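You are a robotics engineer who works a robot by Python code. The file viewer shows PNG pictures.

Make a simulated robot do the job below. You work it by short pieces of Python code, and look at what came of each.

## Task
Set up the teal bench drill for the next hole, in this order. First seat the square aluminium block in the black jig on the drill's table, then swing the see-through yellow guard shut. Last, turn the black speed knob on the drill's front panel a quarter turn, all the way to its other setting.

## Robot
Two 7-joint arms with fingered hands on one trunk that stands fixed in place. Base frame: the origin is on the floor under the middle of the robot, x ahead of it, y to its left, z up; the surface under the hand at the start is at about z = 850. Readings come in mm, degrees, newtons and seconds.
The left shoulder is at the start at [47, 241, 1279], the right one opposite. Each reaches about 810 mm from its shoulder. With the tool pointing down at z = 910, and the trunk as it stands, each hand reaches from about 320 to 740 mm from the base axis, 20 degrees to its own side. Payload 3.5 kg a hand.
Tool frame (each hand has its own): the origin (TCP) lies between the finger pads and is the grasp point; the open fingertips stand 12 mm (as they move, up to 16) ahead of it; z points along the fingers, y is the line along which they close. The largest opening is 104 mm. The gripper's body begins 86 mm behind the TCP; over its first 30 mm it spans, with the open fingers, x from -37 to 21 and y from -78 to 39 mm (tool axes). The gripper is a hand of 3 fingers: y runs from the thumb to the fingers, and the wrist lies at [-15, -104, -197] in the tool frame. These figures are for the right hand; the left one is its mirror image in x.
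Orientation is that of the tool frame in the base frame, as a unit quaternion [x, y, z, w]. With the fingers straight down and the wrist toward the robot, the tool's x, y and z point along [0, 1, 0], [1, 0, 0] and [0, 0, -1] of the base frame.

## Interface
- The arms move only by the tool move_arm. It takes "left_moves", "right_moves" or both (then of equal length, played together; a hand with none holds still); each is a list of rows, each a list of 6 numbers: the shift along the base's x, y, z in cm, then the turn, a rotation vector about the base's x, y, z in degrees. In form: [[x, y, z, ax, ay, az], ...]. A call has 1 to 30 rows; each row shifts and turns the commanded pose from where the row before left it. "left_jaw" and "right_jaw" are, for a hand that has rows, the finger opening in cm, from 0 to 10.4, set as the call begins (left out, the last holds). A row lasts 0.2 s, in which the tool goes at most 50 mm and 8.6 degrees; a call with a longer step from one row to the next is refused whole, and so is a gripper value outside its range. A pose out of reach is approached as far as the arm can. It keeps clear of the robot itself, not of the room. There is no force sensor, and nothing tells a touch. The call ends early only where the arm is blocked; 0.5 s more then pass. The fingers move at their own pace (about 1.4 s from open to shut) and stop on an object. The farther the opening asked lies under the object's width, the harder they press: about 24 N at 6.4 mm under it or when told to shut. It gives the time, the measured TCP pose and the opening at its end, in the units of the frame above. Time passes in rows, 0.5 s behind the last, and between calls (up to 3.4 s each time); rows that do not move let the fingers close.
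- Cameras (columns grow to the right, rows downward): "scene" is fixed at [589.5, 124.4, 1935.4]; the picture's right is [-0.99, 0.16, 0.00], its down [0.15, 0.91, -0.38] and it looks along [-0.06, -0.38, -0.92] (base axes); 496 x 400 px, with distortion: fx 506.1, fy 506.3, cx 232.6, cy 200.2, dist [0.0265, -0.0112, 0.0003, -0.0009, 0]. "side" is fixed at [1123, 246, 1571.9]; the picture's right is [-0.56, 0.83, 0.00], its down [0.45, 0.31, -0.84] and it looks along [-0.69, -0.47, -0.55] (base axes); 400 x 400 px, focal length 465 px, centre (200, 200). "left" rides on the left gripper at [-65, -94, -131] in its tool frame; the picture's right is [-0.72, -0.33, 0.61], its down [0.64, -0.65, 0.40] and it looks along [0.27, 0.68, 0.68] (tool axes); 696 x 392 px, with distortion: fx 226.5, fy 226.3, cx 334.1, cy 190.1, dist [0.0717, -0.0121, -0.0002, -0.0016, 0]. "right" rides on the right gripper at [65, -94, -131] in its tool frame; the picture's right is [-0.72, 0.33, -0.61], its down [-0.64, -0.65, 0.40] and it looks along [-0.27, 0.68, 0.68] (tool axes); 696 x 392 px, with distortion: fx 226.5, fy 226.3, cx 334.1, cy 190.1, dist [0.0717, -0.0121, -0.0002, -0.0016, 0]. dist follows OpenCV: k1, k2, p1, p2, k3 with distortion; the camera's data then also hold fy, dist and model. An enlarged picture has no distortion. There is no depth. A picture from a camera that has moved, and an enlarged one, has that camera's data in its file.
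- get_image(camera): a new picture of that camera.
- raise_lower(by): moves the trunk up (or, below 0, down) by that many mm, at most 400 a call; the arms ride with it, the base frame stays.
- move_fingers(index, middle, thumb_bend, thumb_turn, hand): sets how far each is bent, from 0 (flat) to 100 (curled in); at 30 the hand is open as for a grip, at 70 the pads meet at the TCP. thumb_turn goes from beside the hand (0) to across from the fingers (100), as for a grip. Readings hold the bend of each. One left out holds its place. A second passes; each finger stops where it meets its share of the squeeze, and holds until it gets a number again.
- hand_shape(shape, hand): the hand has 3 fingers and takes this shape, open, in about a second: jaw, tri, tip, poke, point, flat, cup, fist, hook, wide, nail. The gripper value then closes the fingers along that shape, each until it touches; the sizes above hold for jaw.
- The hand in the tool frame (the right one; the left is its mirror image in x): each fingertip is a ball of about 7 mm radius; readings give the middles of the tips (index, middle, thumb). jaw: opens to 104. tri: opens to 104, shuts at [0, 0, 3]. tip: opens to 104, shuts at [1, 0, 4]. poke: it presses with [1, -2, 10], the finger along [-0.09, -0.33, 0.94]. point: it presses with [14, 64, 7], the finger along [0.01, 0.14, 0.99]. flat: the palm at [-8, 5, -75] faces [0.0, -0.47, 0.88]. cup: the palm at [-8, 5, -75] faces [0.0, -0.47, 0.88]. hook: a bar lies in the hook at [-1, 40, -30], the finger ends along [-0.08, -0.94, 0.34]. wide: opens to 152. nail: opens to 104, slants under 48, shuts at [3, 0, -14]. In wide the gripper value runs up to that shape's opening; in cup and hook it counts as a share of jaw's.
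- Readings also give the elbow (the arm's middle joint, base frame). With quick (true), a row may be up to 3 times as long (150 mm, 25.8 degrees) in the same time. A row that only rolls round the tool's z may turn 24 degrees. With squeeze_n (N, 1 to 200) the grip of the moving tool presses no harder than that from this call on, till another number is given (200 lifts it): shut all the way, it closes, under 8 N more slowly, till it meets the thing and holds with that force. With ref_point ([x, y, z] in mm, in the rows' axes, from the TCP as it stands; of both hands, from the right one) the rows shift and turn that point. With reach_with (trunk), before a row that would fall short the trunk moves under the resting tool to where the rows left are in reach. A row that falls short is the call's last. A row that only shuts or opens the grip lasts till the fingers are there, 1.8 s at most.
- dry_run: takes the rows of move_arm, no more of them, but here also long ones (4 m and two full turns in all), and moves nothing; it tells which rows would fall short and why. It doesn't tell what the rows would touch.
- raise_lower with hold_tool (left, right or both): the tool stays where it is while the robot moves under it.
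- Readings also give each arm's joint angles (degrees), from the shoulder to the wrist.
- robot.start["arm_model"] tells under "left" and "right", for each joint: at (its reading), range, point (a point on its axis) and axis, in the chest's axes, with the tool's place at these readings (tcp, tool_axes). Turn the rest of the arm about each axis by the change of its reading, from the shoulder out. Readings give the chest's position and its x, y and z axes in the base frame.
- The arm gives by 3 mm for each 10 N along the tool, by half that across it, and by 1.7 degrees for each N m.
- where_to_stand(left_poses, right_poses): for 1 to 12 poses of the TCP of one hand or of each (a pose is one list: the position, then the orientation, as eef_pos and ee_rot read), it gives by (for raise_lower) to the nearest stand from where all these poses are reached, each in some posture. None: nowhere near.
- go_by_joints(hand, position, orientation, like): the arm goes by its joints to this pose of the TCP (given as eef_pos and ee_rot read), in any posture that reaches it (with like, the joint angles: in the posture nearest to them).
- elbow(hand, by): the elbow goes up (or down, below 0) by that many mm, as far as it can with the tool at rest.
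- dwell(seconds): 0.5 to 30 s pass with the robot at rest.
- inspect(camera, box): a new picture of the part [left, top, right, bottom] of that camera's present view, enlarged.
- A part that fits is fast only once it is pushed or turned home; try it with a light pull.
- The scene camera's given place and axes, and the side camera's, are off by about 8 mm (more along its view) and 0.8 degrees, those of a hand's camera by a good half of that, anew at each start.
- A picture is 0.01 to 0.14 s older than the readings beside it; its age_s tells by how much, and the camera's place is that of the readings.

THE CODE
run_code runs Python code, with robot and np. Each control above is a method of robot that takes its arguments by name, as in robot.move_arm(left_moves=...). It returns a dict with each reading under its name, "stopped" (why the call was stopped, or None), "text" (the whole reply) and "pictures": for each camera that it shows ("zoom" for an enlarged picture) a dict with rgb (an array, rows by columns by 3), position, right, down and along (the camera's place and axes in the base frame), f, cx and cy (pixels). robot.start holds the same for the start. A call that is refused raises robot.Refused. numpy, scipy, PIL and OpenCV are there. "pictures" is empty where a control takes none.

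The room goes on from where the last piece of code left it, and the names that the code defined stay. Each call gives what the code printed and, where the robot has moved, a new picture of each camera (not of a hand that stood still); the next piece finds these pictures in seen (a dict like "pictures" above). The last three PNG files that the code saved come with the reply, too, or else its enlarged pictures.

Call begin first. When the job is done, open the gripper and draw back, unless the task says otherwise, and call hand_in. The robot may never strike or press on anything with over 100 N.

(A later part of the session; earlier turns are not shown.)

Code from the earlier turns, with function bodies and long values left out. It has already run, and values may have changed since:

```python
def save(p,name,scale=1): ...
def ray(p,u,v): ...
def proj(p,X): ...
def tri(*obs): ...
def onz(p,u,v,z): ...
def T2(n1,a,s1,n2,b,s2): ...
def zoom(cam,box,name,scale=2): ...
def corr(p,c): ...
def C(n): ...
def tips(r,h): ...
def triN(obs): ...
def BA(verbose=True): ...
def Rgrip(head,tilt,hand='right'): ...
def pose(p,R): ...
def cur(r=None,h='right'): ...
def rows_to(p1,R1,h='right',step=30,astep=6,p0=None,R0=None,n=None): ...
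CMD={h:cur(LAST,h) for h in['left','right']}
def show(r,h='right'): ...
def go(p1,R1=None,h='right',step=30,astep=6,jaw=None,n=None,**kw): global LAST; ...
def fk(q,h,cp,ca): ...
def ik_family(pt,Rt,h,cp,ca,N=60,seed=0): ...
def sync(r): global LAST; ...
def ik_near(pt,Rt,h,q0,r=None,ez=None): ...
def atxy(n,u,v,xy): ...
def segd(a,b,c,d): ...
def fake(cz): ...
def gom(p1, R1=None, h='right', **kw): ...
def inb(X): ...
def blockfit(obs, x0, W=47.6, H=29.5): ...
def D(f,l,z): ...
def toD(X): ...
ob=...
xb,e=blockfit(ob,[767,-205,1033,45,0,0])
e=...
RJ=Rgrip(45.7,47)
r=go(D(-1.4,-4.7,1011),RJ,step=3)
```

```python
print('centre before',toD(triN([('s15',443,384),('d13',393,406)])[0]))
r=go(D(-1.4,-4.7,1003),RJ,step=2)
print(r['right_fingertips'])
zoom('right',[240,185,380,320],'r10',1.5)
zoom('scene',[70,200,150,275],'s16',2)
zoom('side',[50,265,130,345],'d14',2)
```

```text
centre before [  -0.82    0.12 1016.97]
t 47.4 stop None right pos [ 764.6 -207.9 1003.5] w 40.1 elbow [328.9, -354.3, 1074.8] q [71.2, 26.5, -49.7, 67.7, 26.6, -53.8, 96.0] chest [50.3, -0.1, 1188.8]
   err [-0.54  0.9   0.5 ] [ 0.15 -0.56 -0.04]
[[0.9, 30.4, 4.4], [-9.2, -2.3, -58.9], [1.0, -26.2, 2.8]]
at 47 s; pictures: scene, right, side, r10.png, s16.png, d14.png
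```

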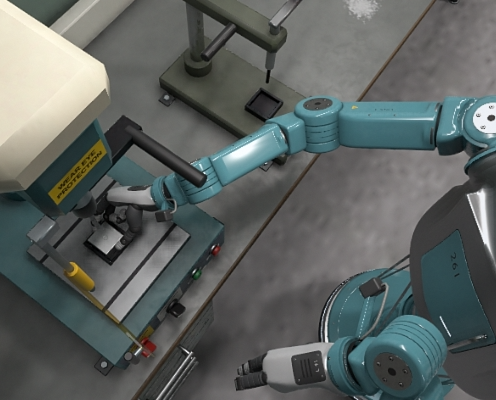

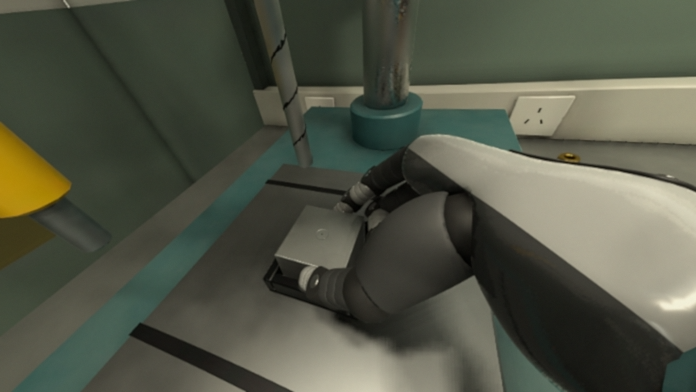

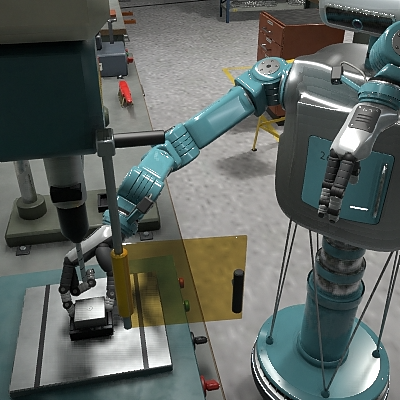

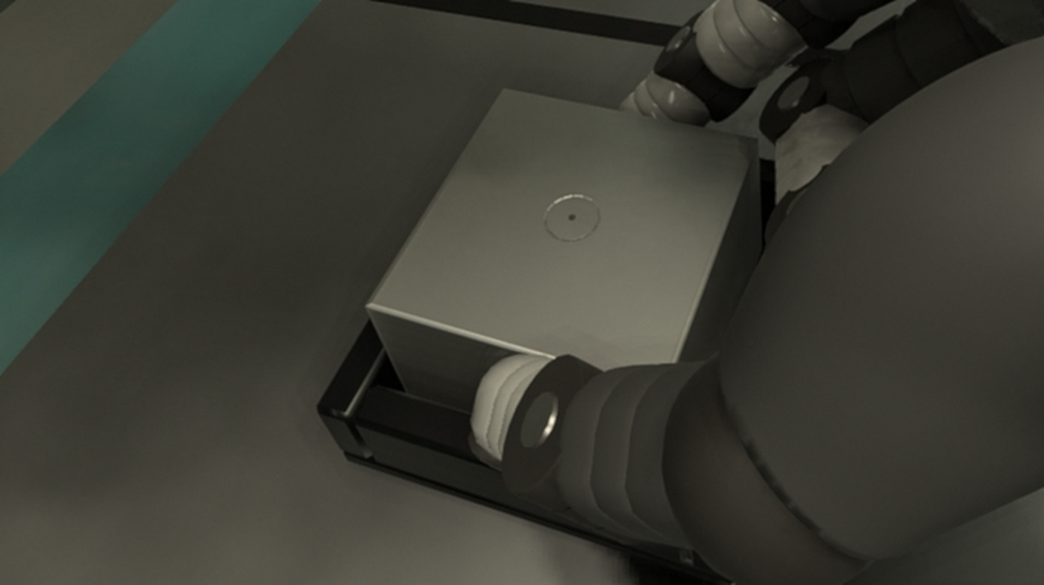

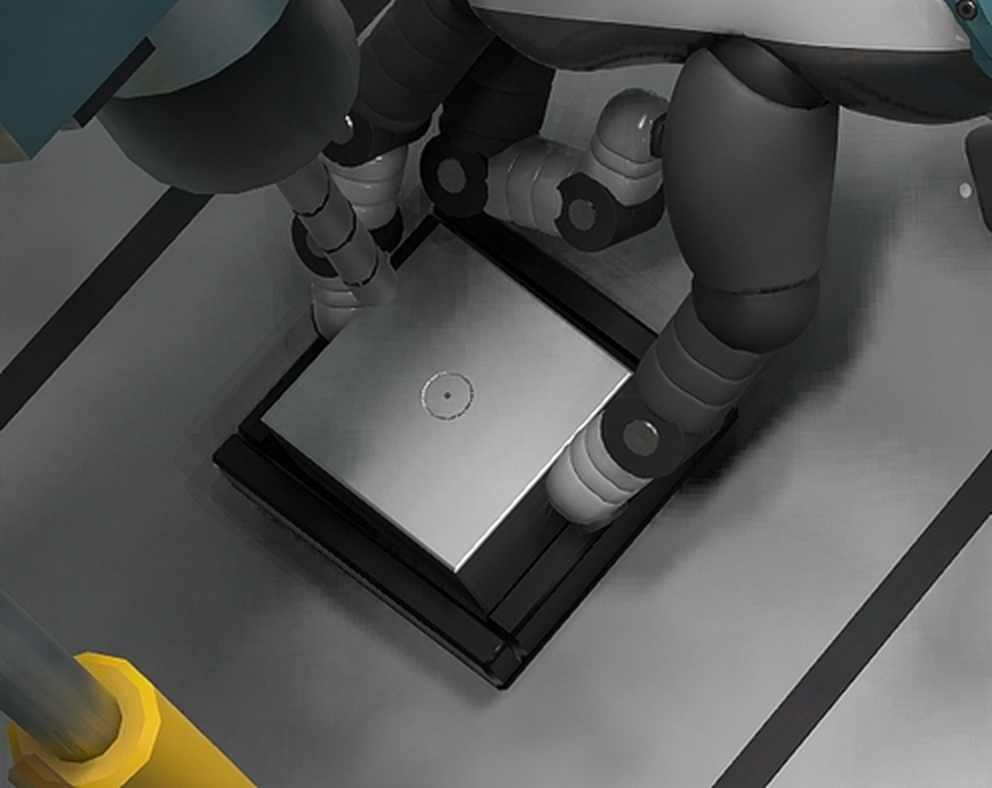

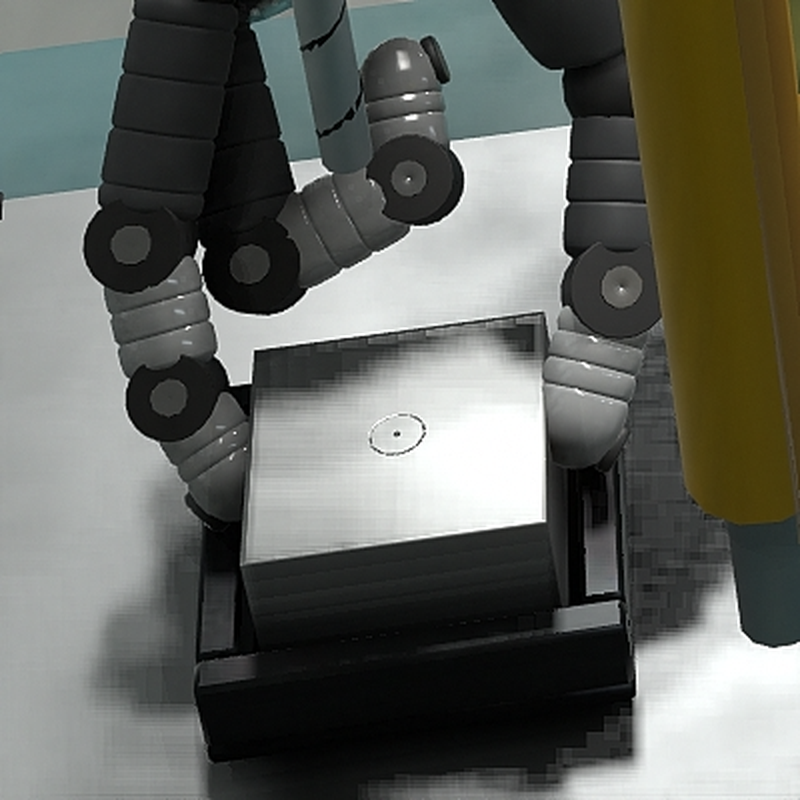

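```python
print('centre',toD(triN([('s16',447,396),('d14',397,434)])[0]))
r=go(D(-1.4,-4.7,1004),RJ,n=1,jaw=7.2)
r=robot.move_arm(right_moves=[[0]*6]*3);LAST=r;show(r);print(r['right_fingertips'])
r=go(D(-1.4,-20,1022),RJ,step=8)
r=go(D(5,-110,1035),RJ,step=15)
zoom('right',[130,190,300,340],'r11',1.5)
zoom('scene',[70,200,150,275],'s17',2)
zoom('side',[50,265,130,345],'d15',2)
```

```text
centre [  -0.91    0.72 1011.25]
t 49.0 stop None right pos [ 764.9 -207.8 1003.8] w 71.3 elbow [327.2, -355.6, 1076.5] q [71.2, 26.5, -49.7, 67.8, 26.6, -54.0, 96.0] chest [50.5, -0.2, 1188.8]
   err [-0.24  1.   -0.2 ] [ 0.04 -0.05 -0.01]
t 49.7 stop None right pos [ 764.9 -207.7 1003.9] w 71.0 elbow [327.2, -355.6, 1076.5] q [71.2, 26.5, -49.7, 67.8, 26.6, -54.0, 96.0] chest [50.5, -0.2, 1188.8]
   err [-0.24  1.1  -0.1 ] [-0.01 -0.19 -0.07]
[[0.2, 43.0, 4.4], [-8.9, -3.4, -47.5], [0.6, -43.7, 2.9]]
t 50.7 stop None right pos [ 755.9 -217.8 1021.8] w 71.0 elbow [323.4, -368.2, 1080.5] q [71.5, 29.0, -48.6, 71.8, 28.2, -56.8, 95.4] chest [50.4, -0.3, 1188.8]
   err [ 1.66  1.74 -0.2 ] [-0.01 -0.19 -0.07]
t 52.4 stop None right pos [ 684.5 -278.6 1034.4] w 71.0 elbow [268.0, -444.0, 1075.5] q [63.9, 46.3, -44.7, 94.0, 34.1, -61.6, 98.5] chest [50.4, -0.2, 1188.9]
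   err [-1.17 -0.42 -0.6 ] [-0.07 -0.21 -0.21]
at 52 s; pictures: scene, right, side, r11.png, s17.png, d15.png
```

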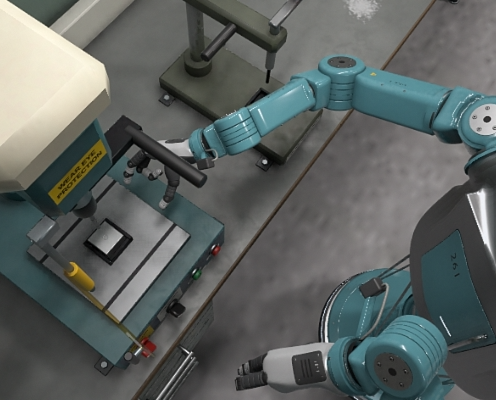

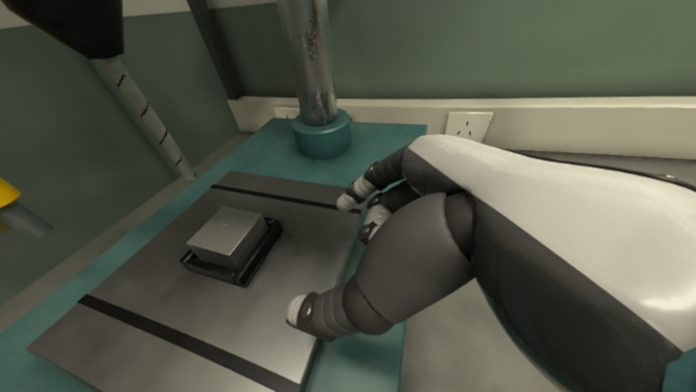

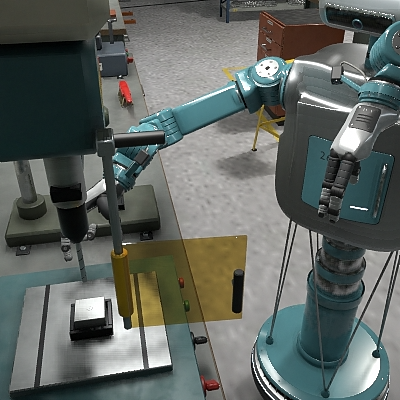

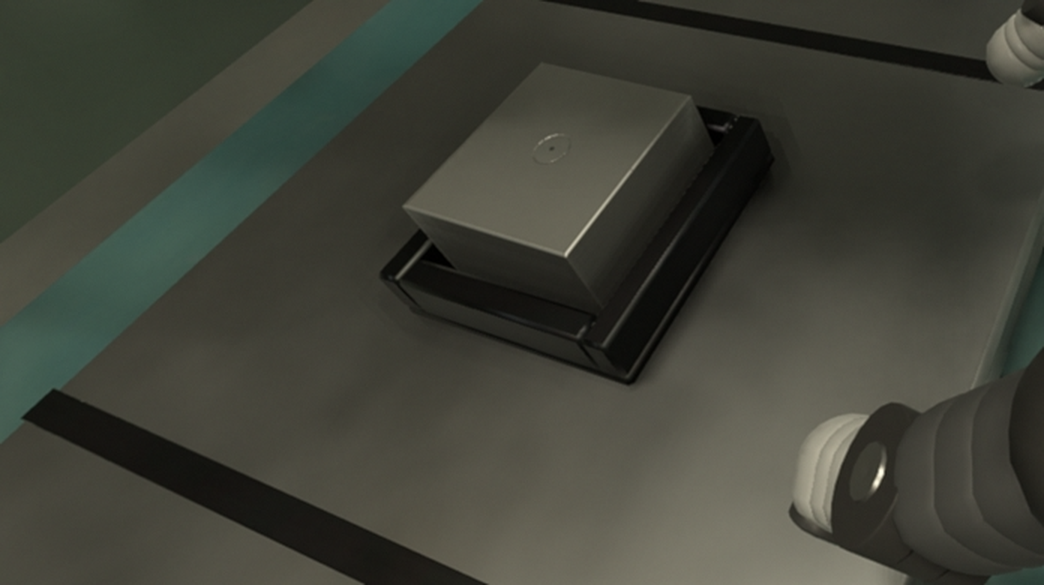

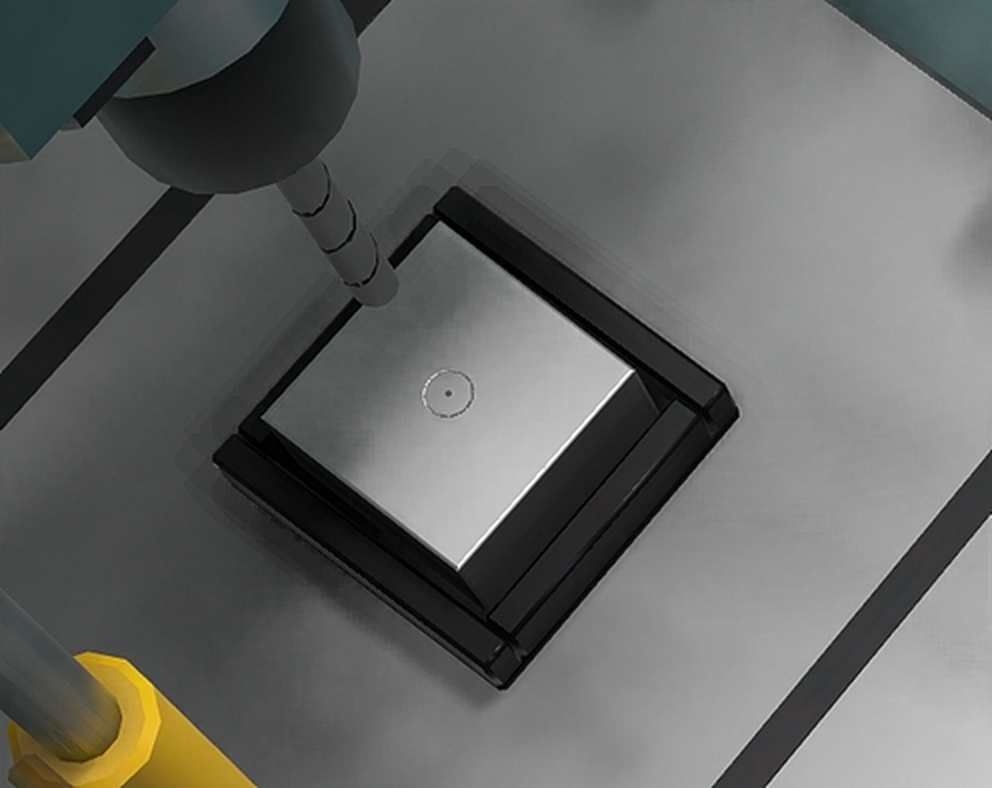

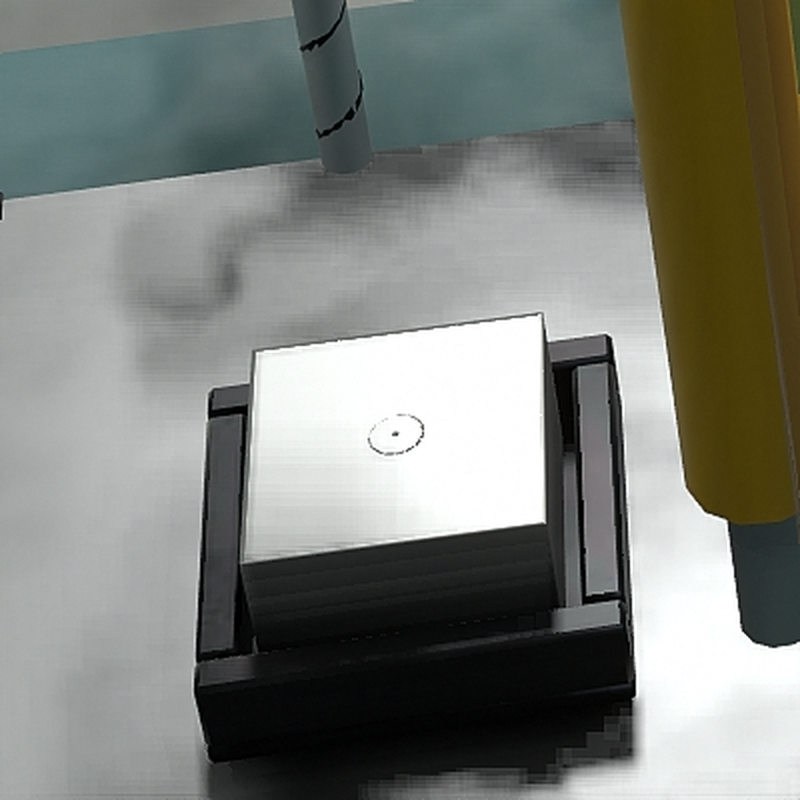

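```python
ob=[(0,'s17',261,418),(1,'s17',440,222),(2,'s17',634,373),(3,'s17',457,570),(8,'s17',448,394),
(0,'d15',242,563),(1,'d15',253,351),(2,'d15',542,314),(3,'d15',546,523),(8,'d15',396,434)]
xb,e=blockfit(ob,[767,-205,1011,45,0,0]);print('seated',toD(xb[:3]),xb[3:],e)
r=go(D(50,-200,1045),Rgrip(30,47),step=20,astep=4)
r=go(D(110,-240,1055),Rgrip(20,47),step=20,astep=4)
zoom('side',[100,220,260,340],'d16',2)
zoom('scene',[55,250,175,370],'s18',2)
zoom('left',[280,0,430,150],'l3',1.5)
```

```text
seated [  -1.1     0.28 1010.67] [44.34 -0.58 -0.02] 0.2300082075890885
t 54.1 stop None right pos [ 589.7 -307.8 1045.9] w 71.0 elbow [216.4, -487.7, 1084.6] q [55.5, 57.5, -40.9, 120.8, 25.5, -82.9, 121.4] chest [50.6, -0.2, 1188.5]
   err [-0.29  1.53  0.9 ] [ 0.21 -0.12  0.43]
t 55.3 stop None right pos [ 518.6 -294.2 1054.6] w 71.0 elbow [219.6, -481.0, 1073.7] q [54.8, 56.2, -41.9, 137.1, 20.8, -106.0, 133.8] chest [50.6, -0.3, 1188.2]
   err [-0.78  0.49 -0.4 ] [0.26 0.01 0.2 ]
at 55 s; pictures: scene, right, side, d16.png, s18.png, l3.png
```

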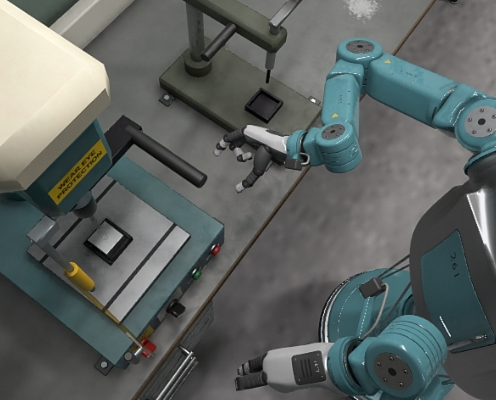

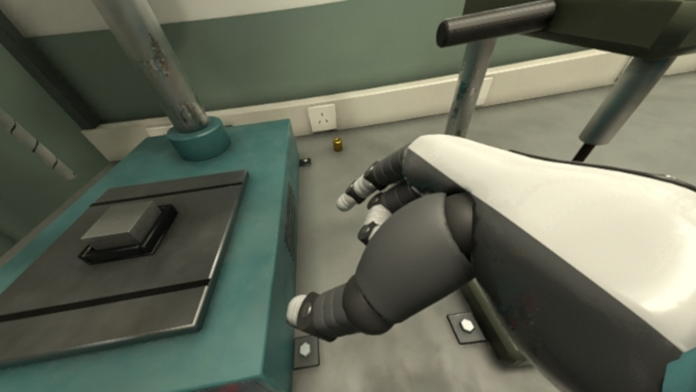

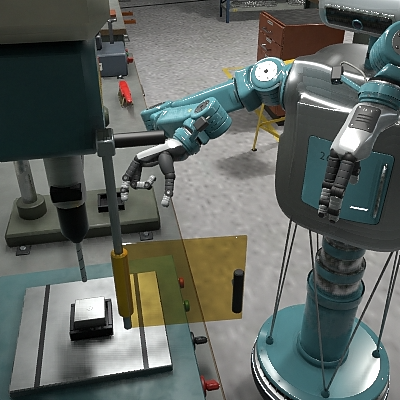

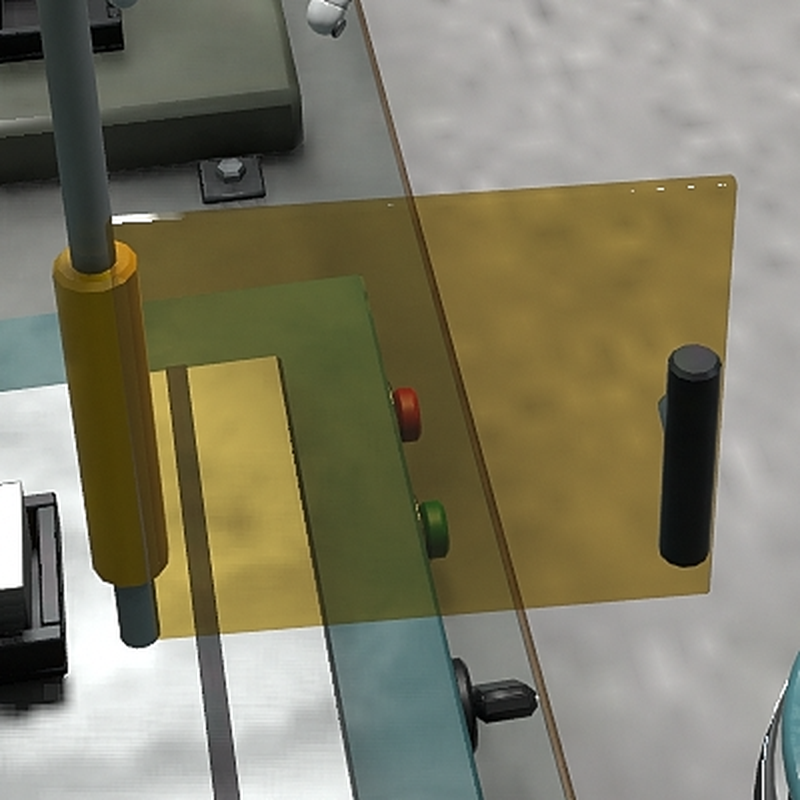

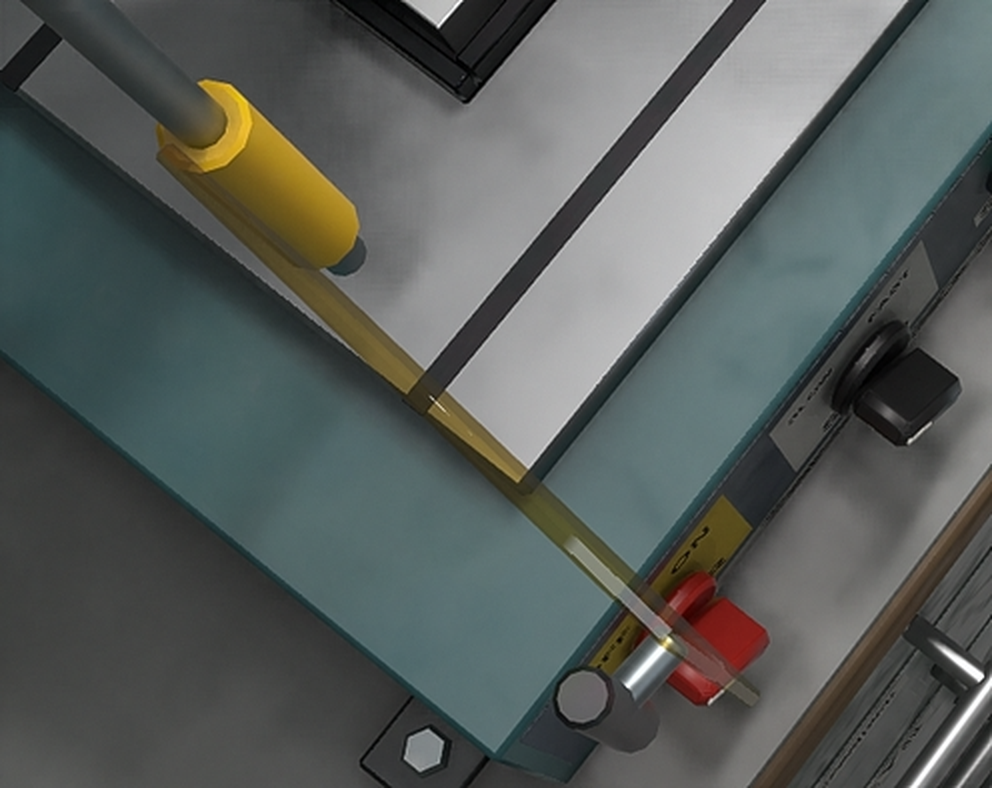

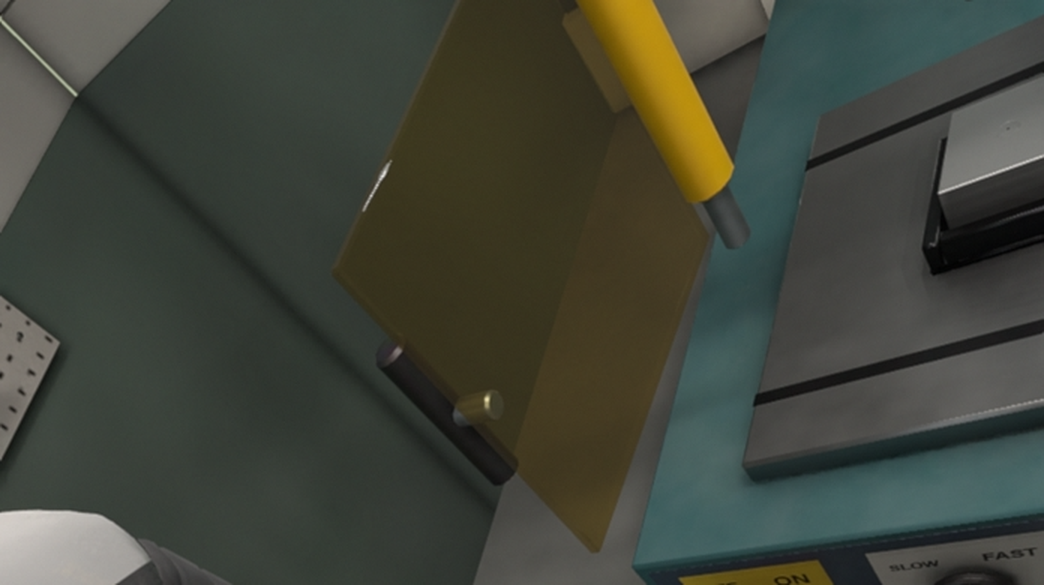

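```python
G={}
for nm,o in [('htop',[('d16',694,362),('s18',583,697),('l3',390,353)]),('hbot',[('d16',684,551),('s18',631,725),('l3',505,473)]),
 ('paneTop',[('d16',736,177),('s18',676,650),('l3',333,271)]),('paneBot',[('d16',711,592),('s18',755,698),('l3',597,551)]),
 ('hingeTop',[('d16',95,262),('s18',203,126)]),('hingeBot',[('d16',140,635),('s18',346,256),('l3',736,237)]),
 ('post',[('s18',672,650),('l3',493,405)]),('paneBotHinge',[('l3',712,234),('d16',150,637)])]:
    X,e=triN(o);G[nm]=X;print(nm,toD(X),e)
zoom('side',[180,325,220,365],'d17',2)
zoom('scene',[155,290,200,330],'s19',2)
zoom('left',[430,125,510,185],'l4',1.5)
```

```text
htop [ 208.05  134.02 1170.16] [0.92 0.63 1.53]
hbot [ 208.31  133.89 1102.37] [0.88 0.57 1.32]
paneTop [ 223.37  113.05 1211.53] [1.57 1.6  0.04]
paneBot [ 222.35  112.17 1061.99] [0.63 1.22 0.6 ]
hingeTop [  59.78   89.92 1190.43] [0.1 0.1]
hingeBot [  59.97   90.   1052.98] [0.25 0.5  0.42]
post [ 210.34  114.55 1136.14] [0.16 0.16]
paneBotHinge [  62.56   97.96 1060.38] [0.29 0.29]
at 55 s; pictures: d17.png, s19.png, l4.png
```

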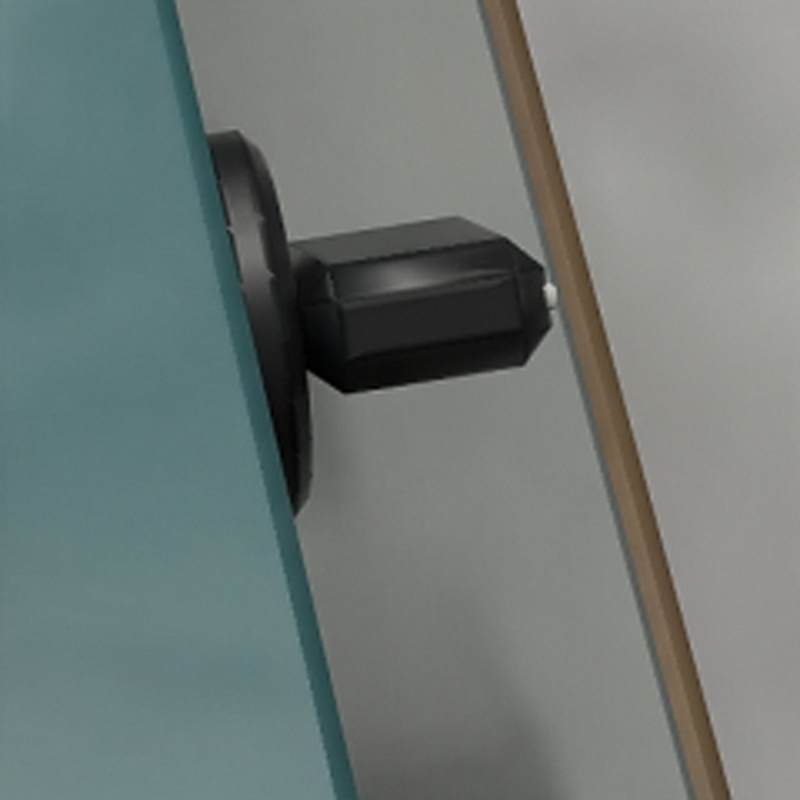

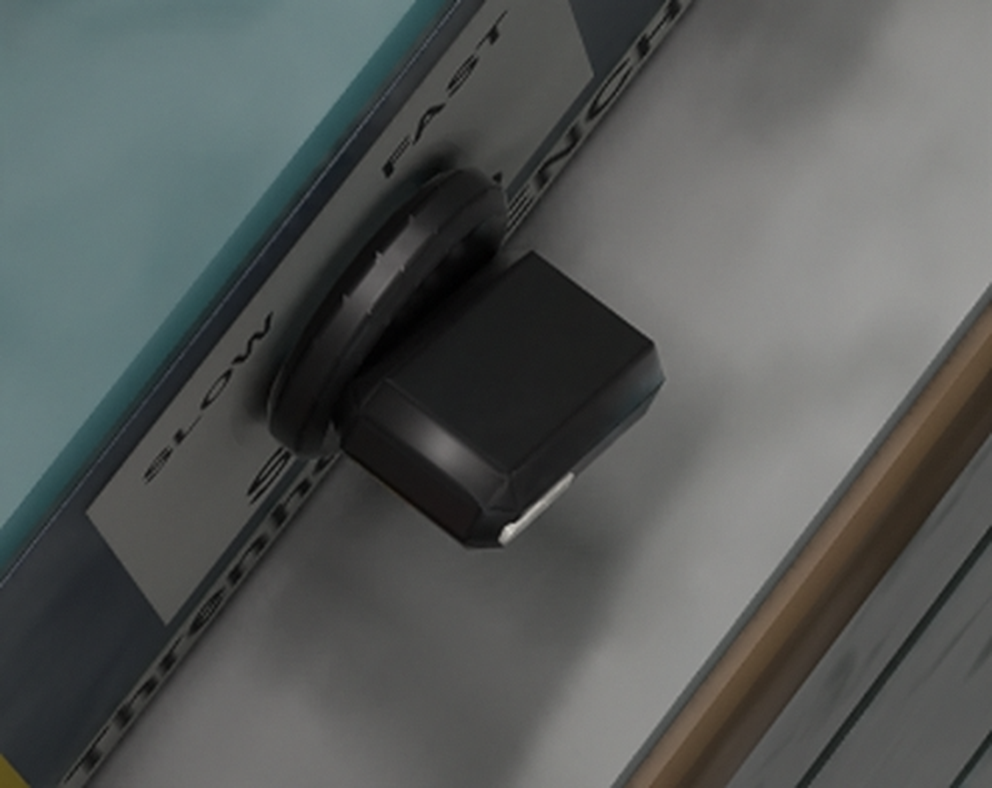

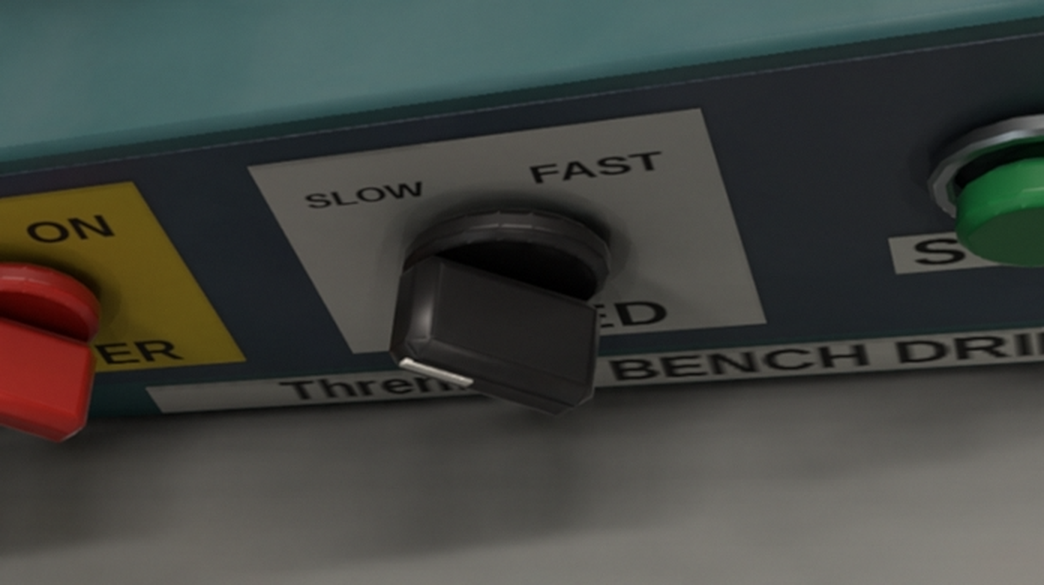

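```python
print(LAST['left_joint angles'],LAST['left_elbow'],LAST['left_eef_pos'])
HG=np.array([59.9,90.0]);hv=np.array([208.2,134.0])-HG;hr=np.linalg.norm(hv);ha=np.degrees(np.arctan2(hv[1],hv[0]));print(hr,ha)
def hpos(a,z=1118): t=np.radians(ha-a);return D(HG[0]+hr*np.cos(t),HG[1]+hr*np.sin(t),z)
def gpose(a,h0=-102,h1=-60,tilt=70,z=1118):
    R=Rgrip(h0+(h1-h0)*a/95,tilt,'left');return hpos(a,z)-R[:,2]*3,R
print(Rgrip(0,90,'left'))
qL=np.array(LAST['left_joint angles'])
for q,e in ik_family(*gpose(0),'left',LAST['chest position'],LAST['chest axes'],N=14): print('  ',q.round(),e.round())
for a in[0,20,45,70,95]:
    q,pts,c=ik_near(*gpose(a),'left',qL);print(a,q.round(),pts[3].round(),pts[5].round(),round(c,2))
```

```text
[102.9, 22.0, -55.2, 103.7, 63.2, -115.2, 66.2] [356.2, 333.5, 1221.3] [499.8, 91.2, 1190.6]
154.68965705566742 16.525406179417697
[[-0. -0.  1.]
 [-0.  1.  0.]
 [-1. -0. -0.]]
   [ 96.   6. -83.  12. 154. -59.  -3.] [ 373.  246. 1178.]
   [ 92.   2. -16.  11.  87. -65.   0.] [ 373.  244. 1179.]
   [ 94.  -4.  62.  11.  10. -70.  -5.] [ 373.  244. 1179.]
   [ 94.   5. -56.  11. 127. -61.  -1.] [ 373.  245. 1179.]
   [ 92.   4. -36.  11. 106. -63.   0.] [ 373.  244. 1179.]
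   [ 100.    5. -124.   11.   18.   59.  172.] [ 373.  244. 1179.]
0 [ 92.   3. -28.  11.  98. -64.   0.] [ 373.  245. 1179.] [ 653.  248. 1172.] 0.71
20 [ 68.  13. -29.  69.  73. -53.  44.] [ 341.  293. 1060.] [ 581.  204. 1172.] 0.03
45 [ 63.  11. -38.  88.  43. -50.  80.] [ 329.  283. 1033.] [ 512.  124. 1172.] 0.03
70 [ 65.   2. -47.  88.  15. -56. 106.] [ 334.  229. 1037.] [ 475.   29. 1172.] 0.04
95 [ 76.  -9. -60.  71.   1. -58. 129.] [ 347.  167. 1086.] [ 473.  -68. 1172.] 0.06
at 55 s; pictures: none, as the robot has not moved
```

```python
r=go(D(120,-270,1160),Rgrip(25,55),step=25,astep=4)
r=robot.raise_lower(by=-100);sync(r);show(r);show(r,'left')
qL=np.array(LAST['left_joint angles'])
for a in[0,20,45,70,95]:
    q,pts,c=ik_near(*gpose(a,h0=-104),'left',qL);print(a,q.round(),pts[3].round(),pts[5].round(),round(c,2))
p0,R0=gpose(0,h0=-104)
pre=p0-R0[:,2]*60
rows=rows_to([590,130,1130],Rgrip(-92,45,'left'),'left')+rows_to(pre,R0,'left',p0=np.array([590,130,1130.]),R0=Rgrip(-92,45,'left'))
print(robot.dry_run(left_moves=rows)['text'])
```

```text
t 56.9 stop None right pos [ 488.8 -307.2 1160.6] w 71.0 elbow [201.8, -506.6, 1125.1] q [63.1, 65.3, -28.2, 143.5, 39.3, -104.4, 132.1] chest [51.1, -0.3, 1185.4]
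   err [-2.19  1.44  0.6 ] [-0.24  0.19 -0.1 ]
t 58.7 stop None right pos [ 518.9 -307.4 1021.1] w 71.0 elbow [236.9, -486.0, 967.3] q [53.6, 56.1, -15.6, 143.9, 33.6, -109.9, 122.9] chest [86.7, 0.1, 1088.8]
   err [0. 0. 0.] [0. 0. 0.]
t 58.7 stop None left pos [ 498.8   89.9 1091.2] w 103.9 elbow [384.6, 341.9, 1143.4] q [112.7, 24.8, -58.2, 110.8, 70.5, -115.4, 74.3] chest [86.7, 0.1, 1088.8]
   err [0. 0. 0.] [0. 0. 0.]
0 [ 95.  11. -28.  41.  91. -68.  27.] [ 406.  283. 1065.] [ 662.  251. 1172.] 0.05
20 [ 84.  18. -34.  77.  75. -59.  59.] [ 389.  318. 1008.] [ 586.  206. 1172.] 0.03
45 [ 82.  15. -41.  95.  48. -60.  92.] [389. 302. 995.] [ 515.  126. 1172.] 0.02
70 [ 86.   5. -51.  95.  25. -68. 115.] [ 400.  245. 1010.] [ 476.   30. 1172.] 0.03
95 [ 96.  -7. -62.  78.  14. -71. 132.] [ 401.  176. 1056.] [ 473.  -68. 1172.] 0.05
left hand would fall short: row 13 (row 13: the arm is stretched; short by 4.0 mm and 1.0 degrees; the last pose is in reach with the trunk moved by -50.0 mm; with reach_with the robot looks for a place from which the rows are in reach)
left fingertips at the last pose, as now bent (base frame): [[786.0, 78.0, 1142.0], [788.0, 82.0, 1126.0], [674.0, 110.0, 1137.0]]
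at 59 s; pictures: scene, right, left, side
```

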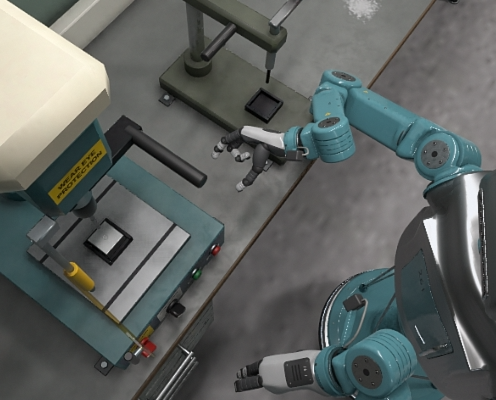

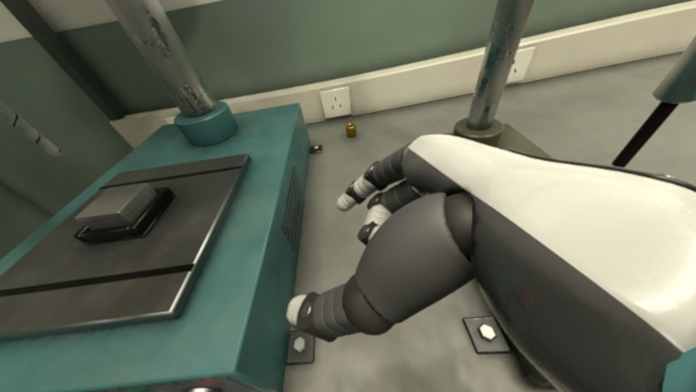

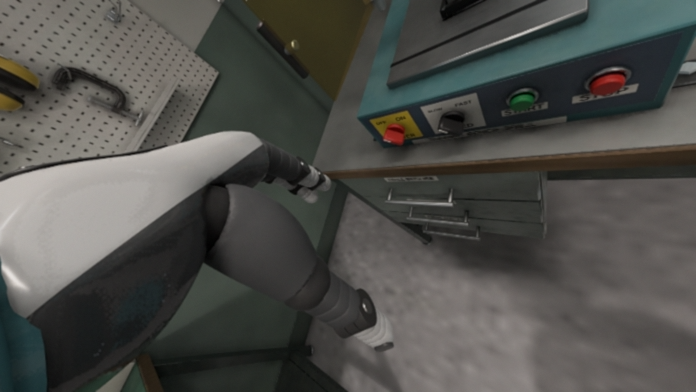

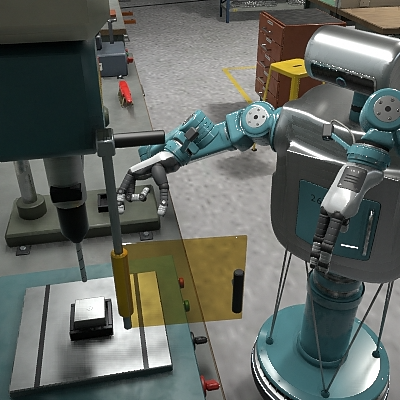

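```python
H0=-103
p0,R0=gpose(0,h0=H0,tilt=75)
pre=p0-R0[:,2]*35
r=go([580,120,1125],Rgrip(-92,45,'left'),'left',jaw=3.6,step=20,astep=5)
r=go([670,95,1128],Rgrip(-98,70,'left'),'left',step=20,astep=5)
print(robot.dry_run(left_moves=rows_to(pre,R0,'left'))['text'])
r=go(pre,R0,'left',step=12,astep=3)
print(r['left_fingertips'],[toD(t) for t in tips(r,'left')])
zoom('scene',[85,310,185,400],'s20',1.5)
zoom('side',[200,220,330,350],'d18',1.5)
zoom('left',[270,130,440,340],'l5',1.5)
```

```text
t 61.1 stop None left pos [ 581.5  119.4 1124.4] w 35.1 elbow [340.5, 431.7, 1067.6] q [95.0, 42.6, -43.0, 100.8, 82.1, -76.3, 67.1] chest [87.0, 0.4, 1089.0]
   err [ 1.5 -0.6 -0.6] [-0.26  0.13 -0.24]
t 62.8 stop None left pos [ 670.4   95.6 1126.7] w 35.1 elbow [374.8, 372.6, 1027.4] q [86.8, 29.0, -34.6, 72.2, 95.0, -61.9, 45.2] chest [86.7, 0.3, 1089.0]
   err [ 0.4  0.6 -1.3] [-0.45 -0.41 -0.41]
every row is in reach
left fingertips at the last pose, as now bent (base frame): [[748.0, 64.0, 1131.0], [748.0, 69.0, 1115.0], [699.0, 78.0, 1126.0]]
t 64.4 stop None left pos [ 727.4   74.2 1126.9] w 35.1 elbow [404.1, 296.7, 1076.1] q [97.9, 13.4, -31.1, 33.7, 101.8, -68.1, 21.0] chest [86.9, 0.3, 1089.0]
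   err [ 2.42  0.6  -0.94] [-0.3   0.08 -0.55]
[[-5.9, 24.5, 4.2], [11.0, 24.4, 3.1], [0.1, -26.0, 1.9]] [array([ 202.85,  175.35, 1131.54]), array([ 205.76,  179.84, 1115.47]), array([ 247.73,  151.88, 1126.33])]
at 64 s; pictures: scene, left, side, s20.png, d18.png, l5.png
```

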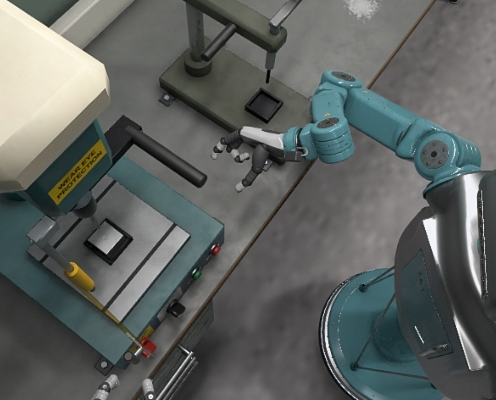

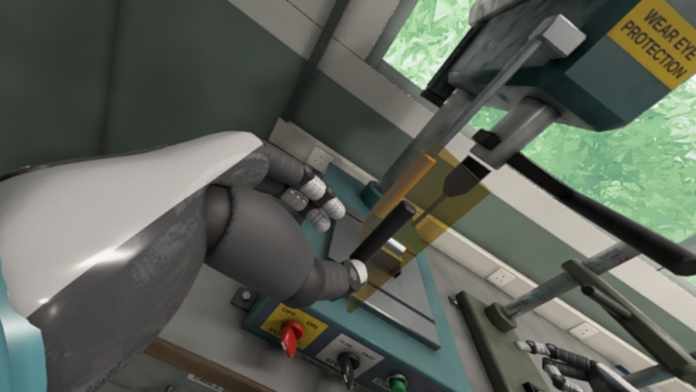

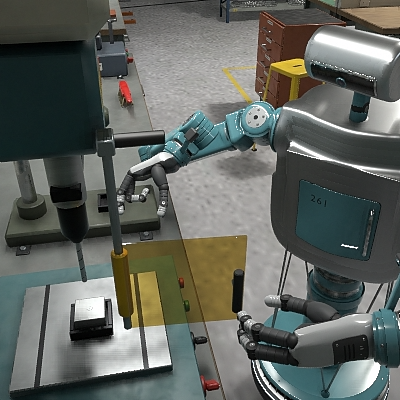

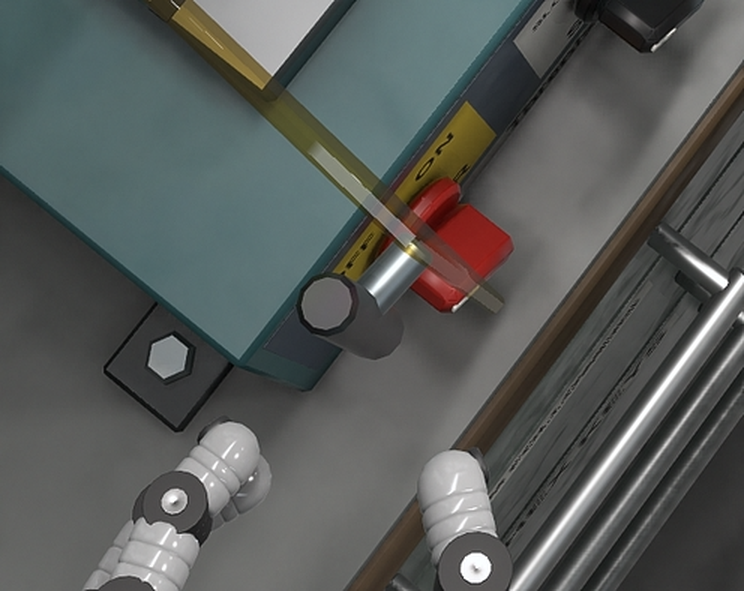

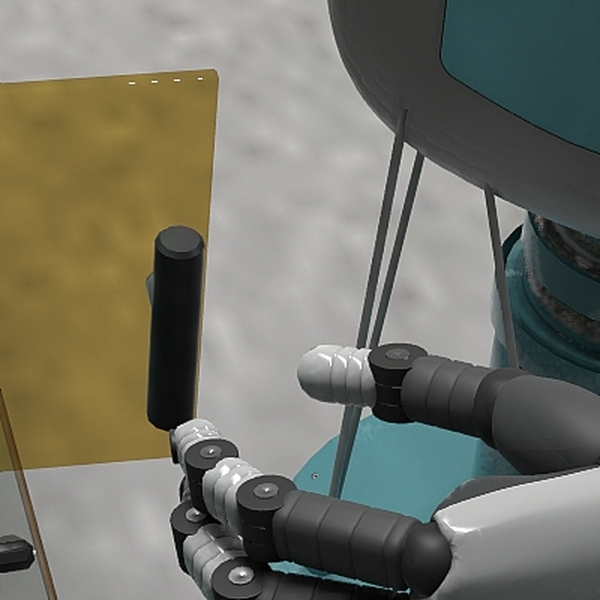

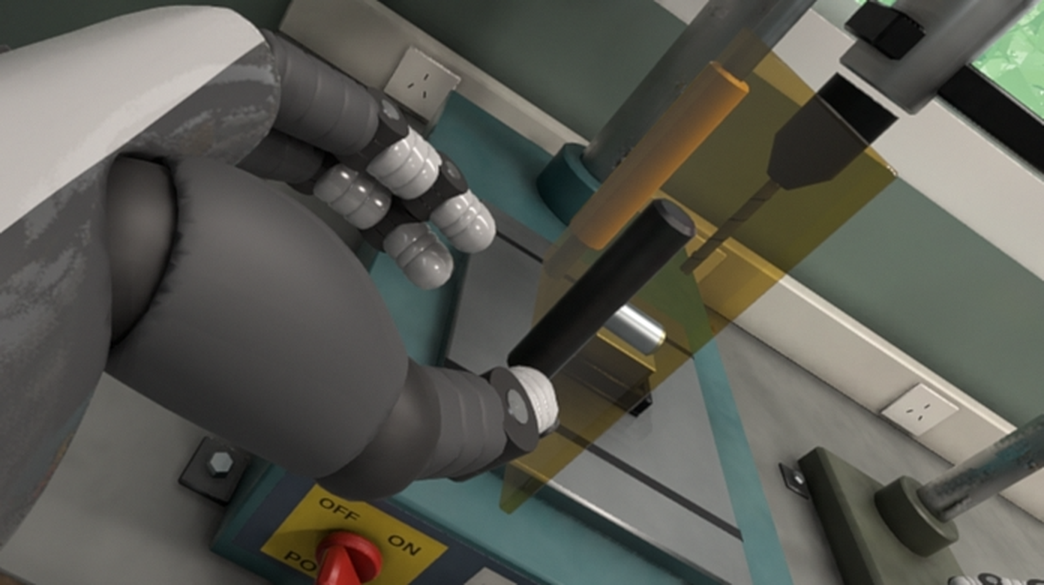

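```python
print(toD(triN([('s20',232,445),('d18',193,441)])[0]),toD(triN([('s20',451,480),('d18',324,374)])[0]))
p0,R0=gpose(0,h0=H0,tilt=75,z=1123)
r=go(p0-R0[:,2]*12,R0,'left',step=8,jaw=3.0)
r=go(p0,R0,'left',step=5)
print([toD(t) for t in tips(r,'left')])
zoom('scene',[85,310,185,400],'s21',1.5)
zoom('side',[200,220,330,350],'d19',1.5)
```

```text
[ 203.24  171.19 1132.95] [ 247.64  147.83 1127.07]
t 65.4 stop None left pos [ 718.9   51.9 1124.8] w 30.6 elbow [402.9, 299.4, 1061.8] q [95.0, 13.6, -32.1, 41.5, 99.9, -65.1, 26.4] chest [86.9, 0.2, 1089.0]
   err [-1.08 -0.05 -2.08] [-0.19  0.05 -0.43]
t 66.3 stop None left pos [ 717.1   43.5 1123.4] w 31.1 elbow [400.6, 295.3, 1059.7] q [94.2, 13.2, -32.4, 43.4, 99.2, -63.9, 27.7] chest [86.8, 0.2, 1089.0]
   err [-0.28  2.84 -0.38] [-0.2  -0.08 -0.33]
[array([ 190.47,  145.34, 1128.64]), array([ 192.04,  148.86, 1111.86]), array([ 229.32,  123.56, 1122.29])]
at 66 s; pictures: scene, left, side, s21.png, d19.png
```

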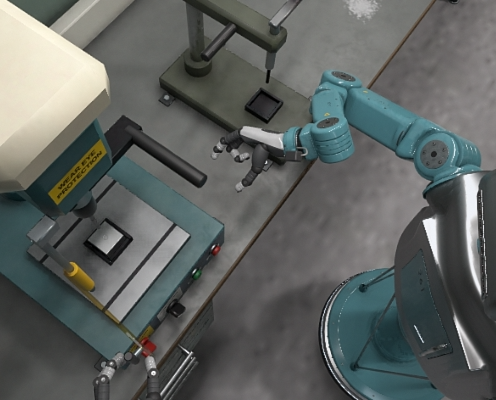

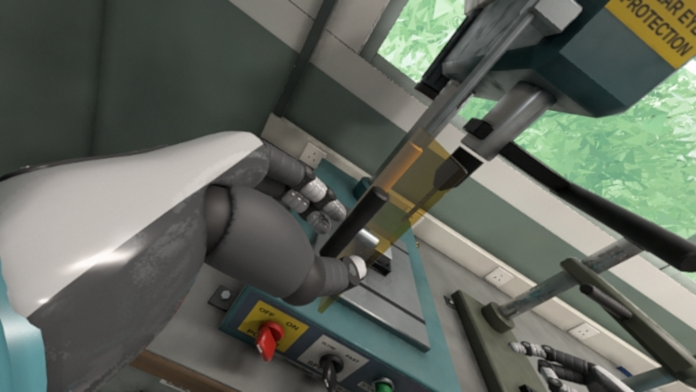

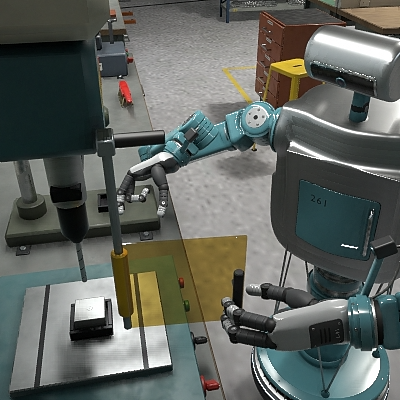

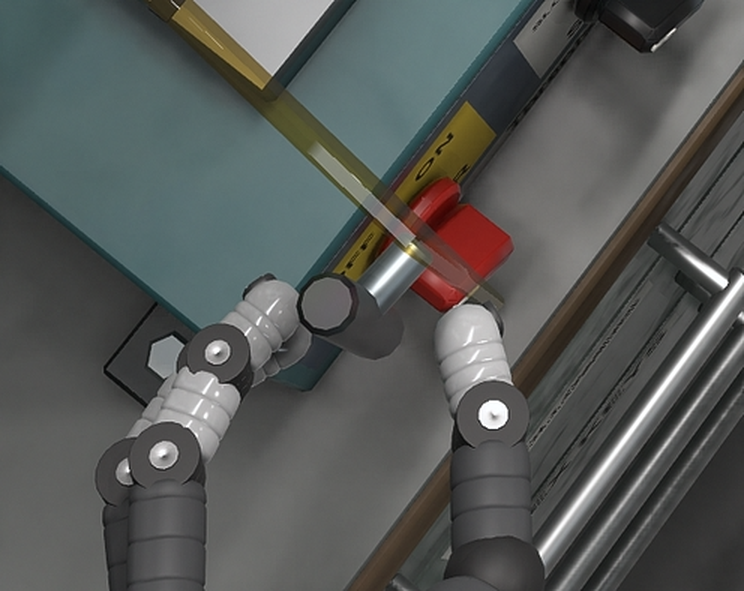

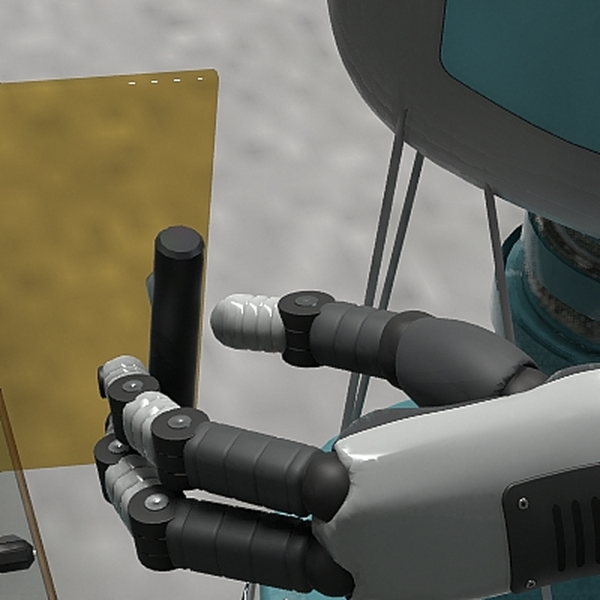

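```python
def path(poses,h,jaw=None,**kw):
    global LAST
    rows=[];p,R=CMD[h]
    for p1,R1 in poses:
        rows+=rows_to(p1,R1,h,p0=p,R0=R,n=1);p,R=np.array(p1,float),R1
    a={h+'_moves':rows}
    if jaw is not None:a[h+'_jaw']=jaw
    r=robot.move_arm(**a,**kw);LAST=r;CMD[h]=(p,R);show(r,h)
    if r['stopped']: print(r['text'])
    return r
def gp(a):
    p,R=gpose(a,h0=H0,h1=-58,tilt=75,z=1123);return p+R[:,2]*1,R
r=path([gp(0)],'left',jaw=0,squeeze_n=10)
r=robot.move_arm(left_moves=[[0]*6]*4);LAST=r;show(r,'left');print(r['left_fingertips'])
r=path([gp(a) for a in np.arange(2.5,46,2.5)],'left');print(r['left_fingertips'])
zoom('scene',[60,240,220,400],'s22',1.5)
zoom('side',[100,180,300,350],'d20',1.5)
```

```text
t 67.6 stop None left pos [ 716.9   40.9 1123.9] w 15.9 elbow [402.9, 290.0, 1055.0] q [94.1, 13.0, -32.5, 43.6, 99.1, -63.7, 27.9] chest [86.9, 0.1, 1089.0]
   err [-0.26  1.19  0.38] [-0.2  -0.08 -0.33]
t 69.1 stop None left pos [ 717.4   41.  1123.6] w 7.2 elbow [400.5, 295.0, 1056.7] q [94.1, 13.1, -32.4, 43.6, 99.1, -63.7, 28.0] chest [86.7, 0.4, 1089.0]
   err [0.24 1.29 0.08] [-0.19  0.05 -0.43]
[[-6.1, 8.0, 4.3], [11.3, 7.3, 1.8], [0.3, -14.8, 3.4]]
t 73.2 stop None left pos [ 639.7  -50.7 1123.8] w 0.0 elbow [387.5, 323.7, 1002.2] q [83.9, 20.0, -47.2, 97.5, 46.6, -51.5, 101.8] chest [86.9, 0.3, 1088.7]
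   err [-1.55  1.01  0.28] [-0.31 -0.08 -0.4 ]
[[-6.5, 2.2, 4.4], [11.1, 4.3, 2.8], [-0.7, -7.4, 2.1]]
at 73 s; pictures: scene, left, side, s22.png, d20.png
```

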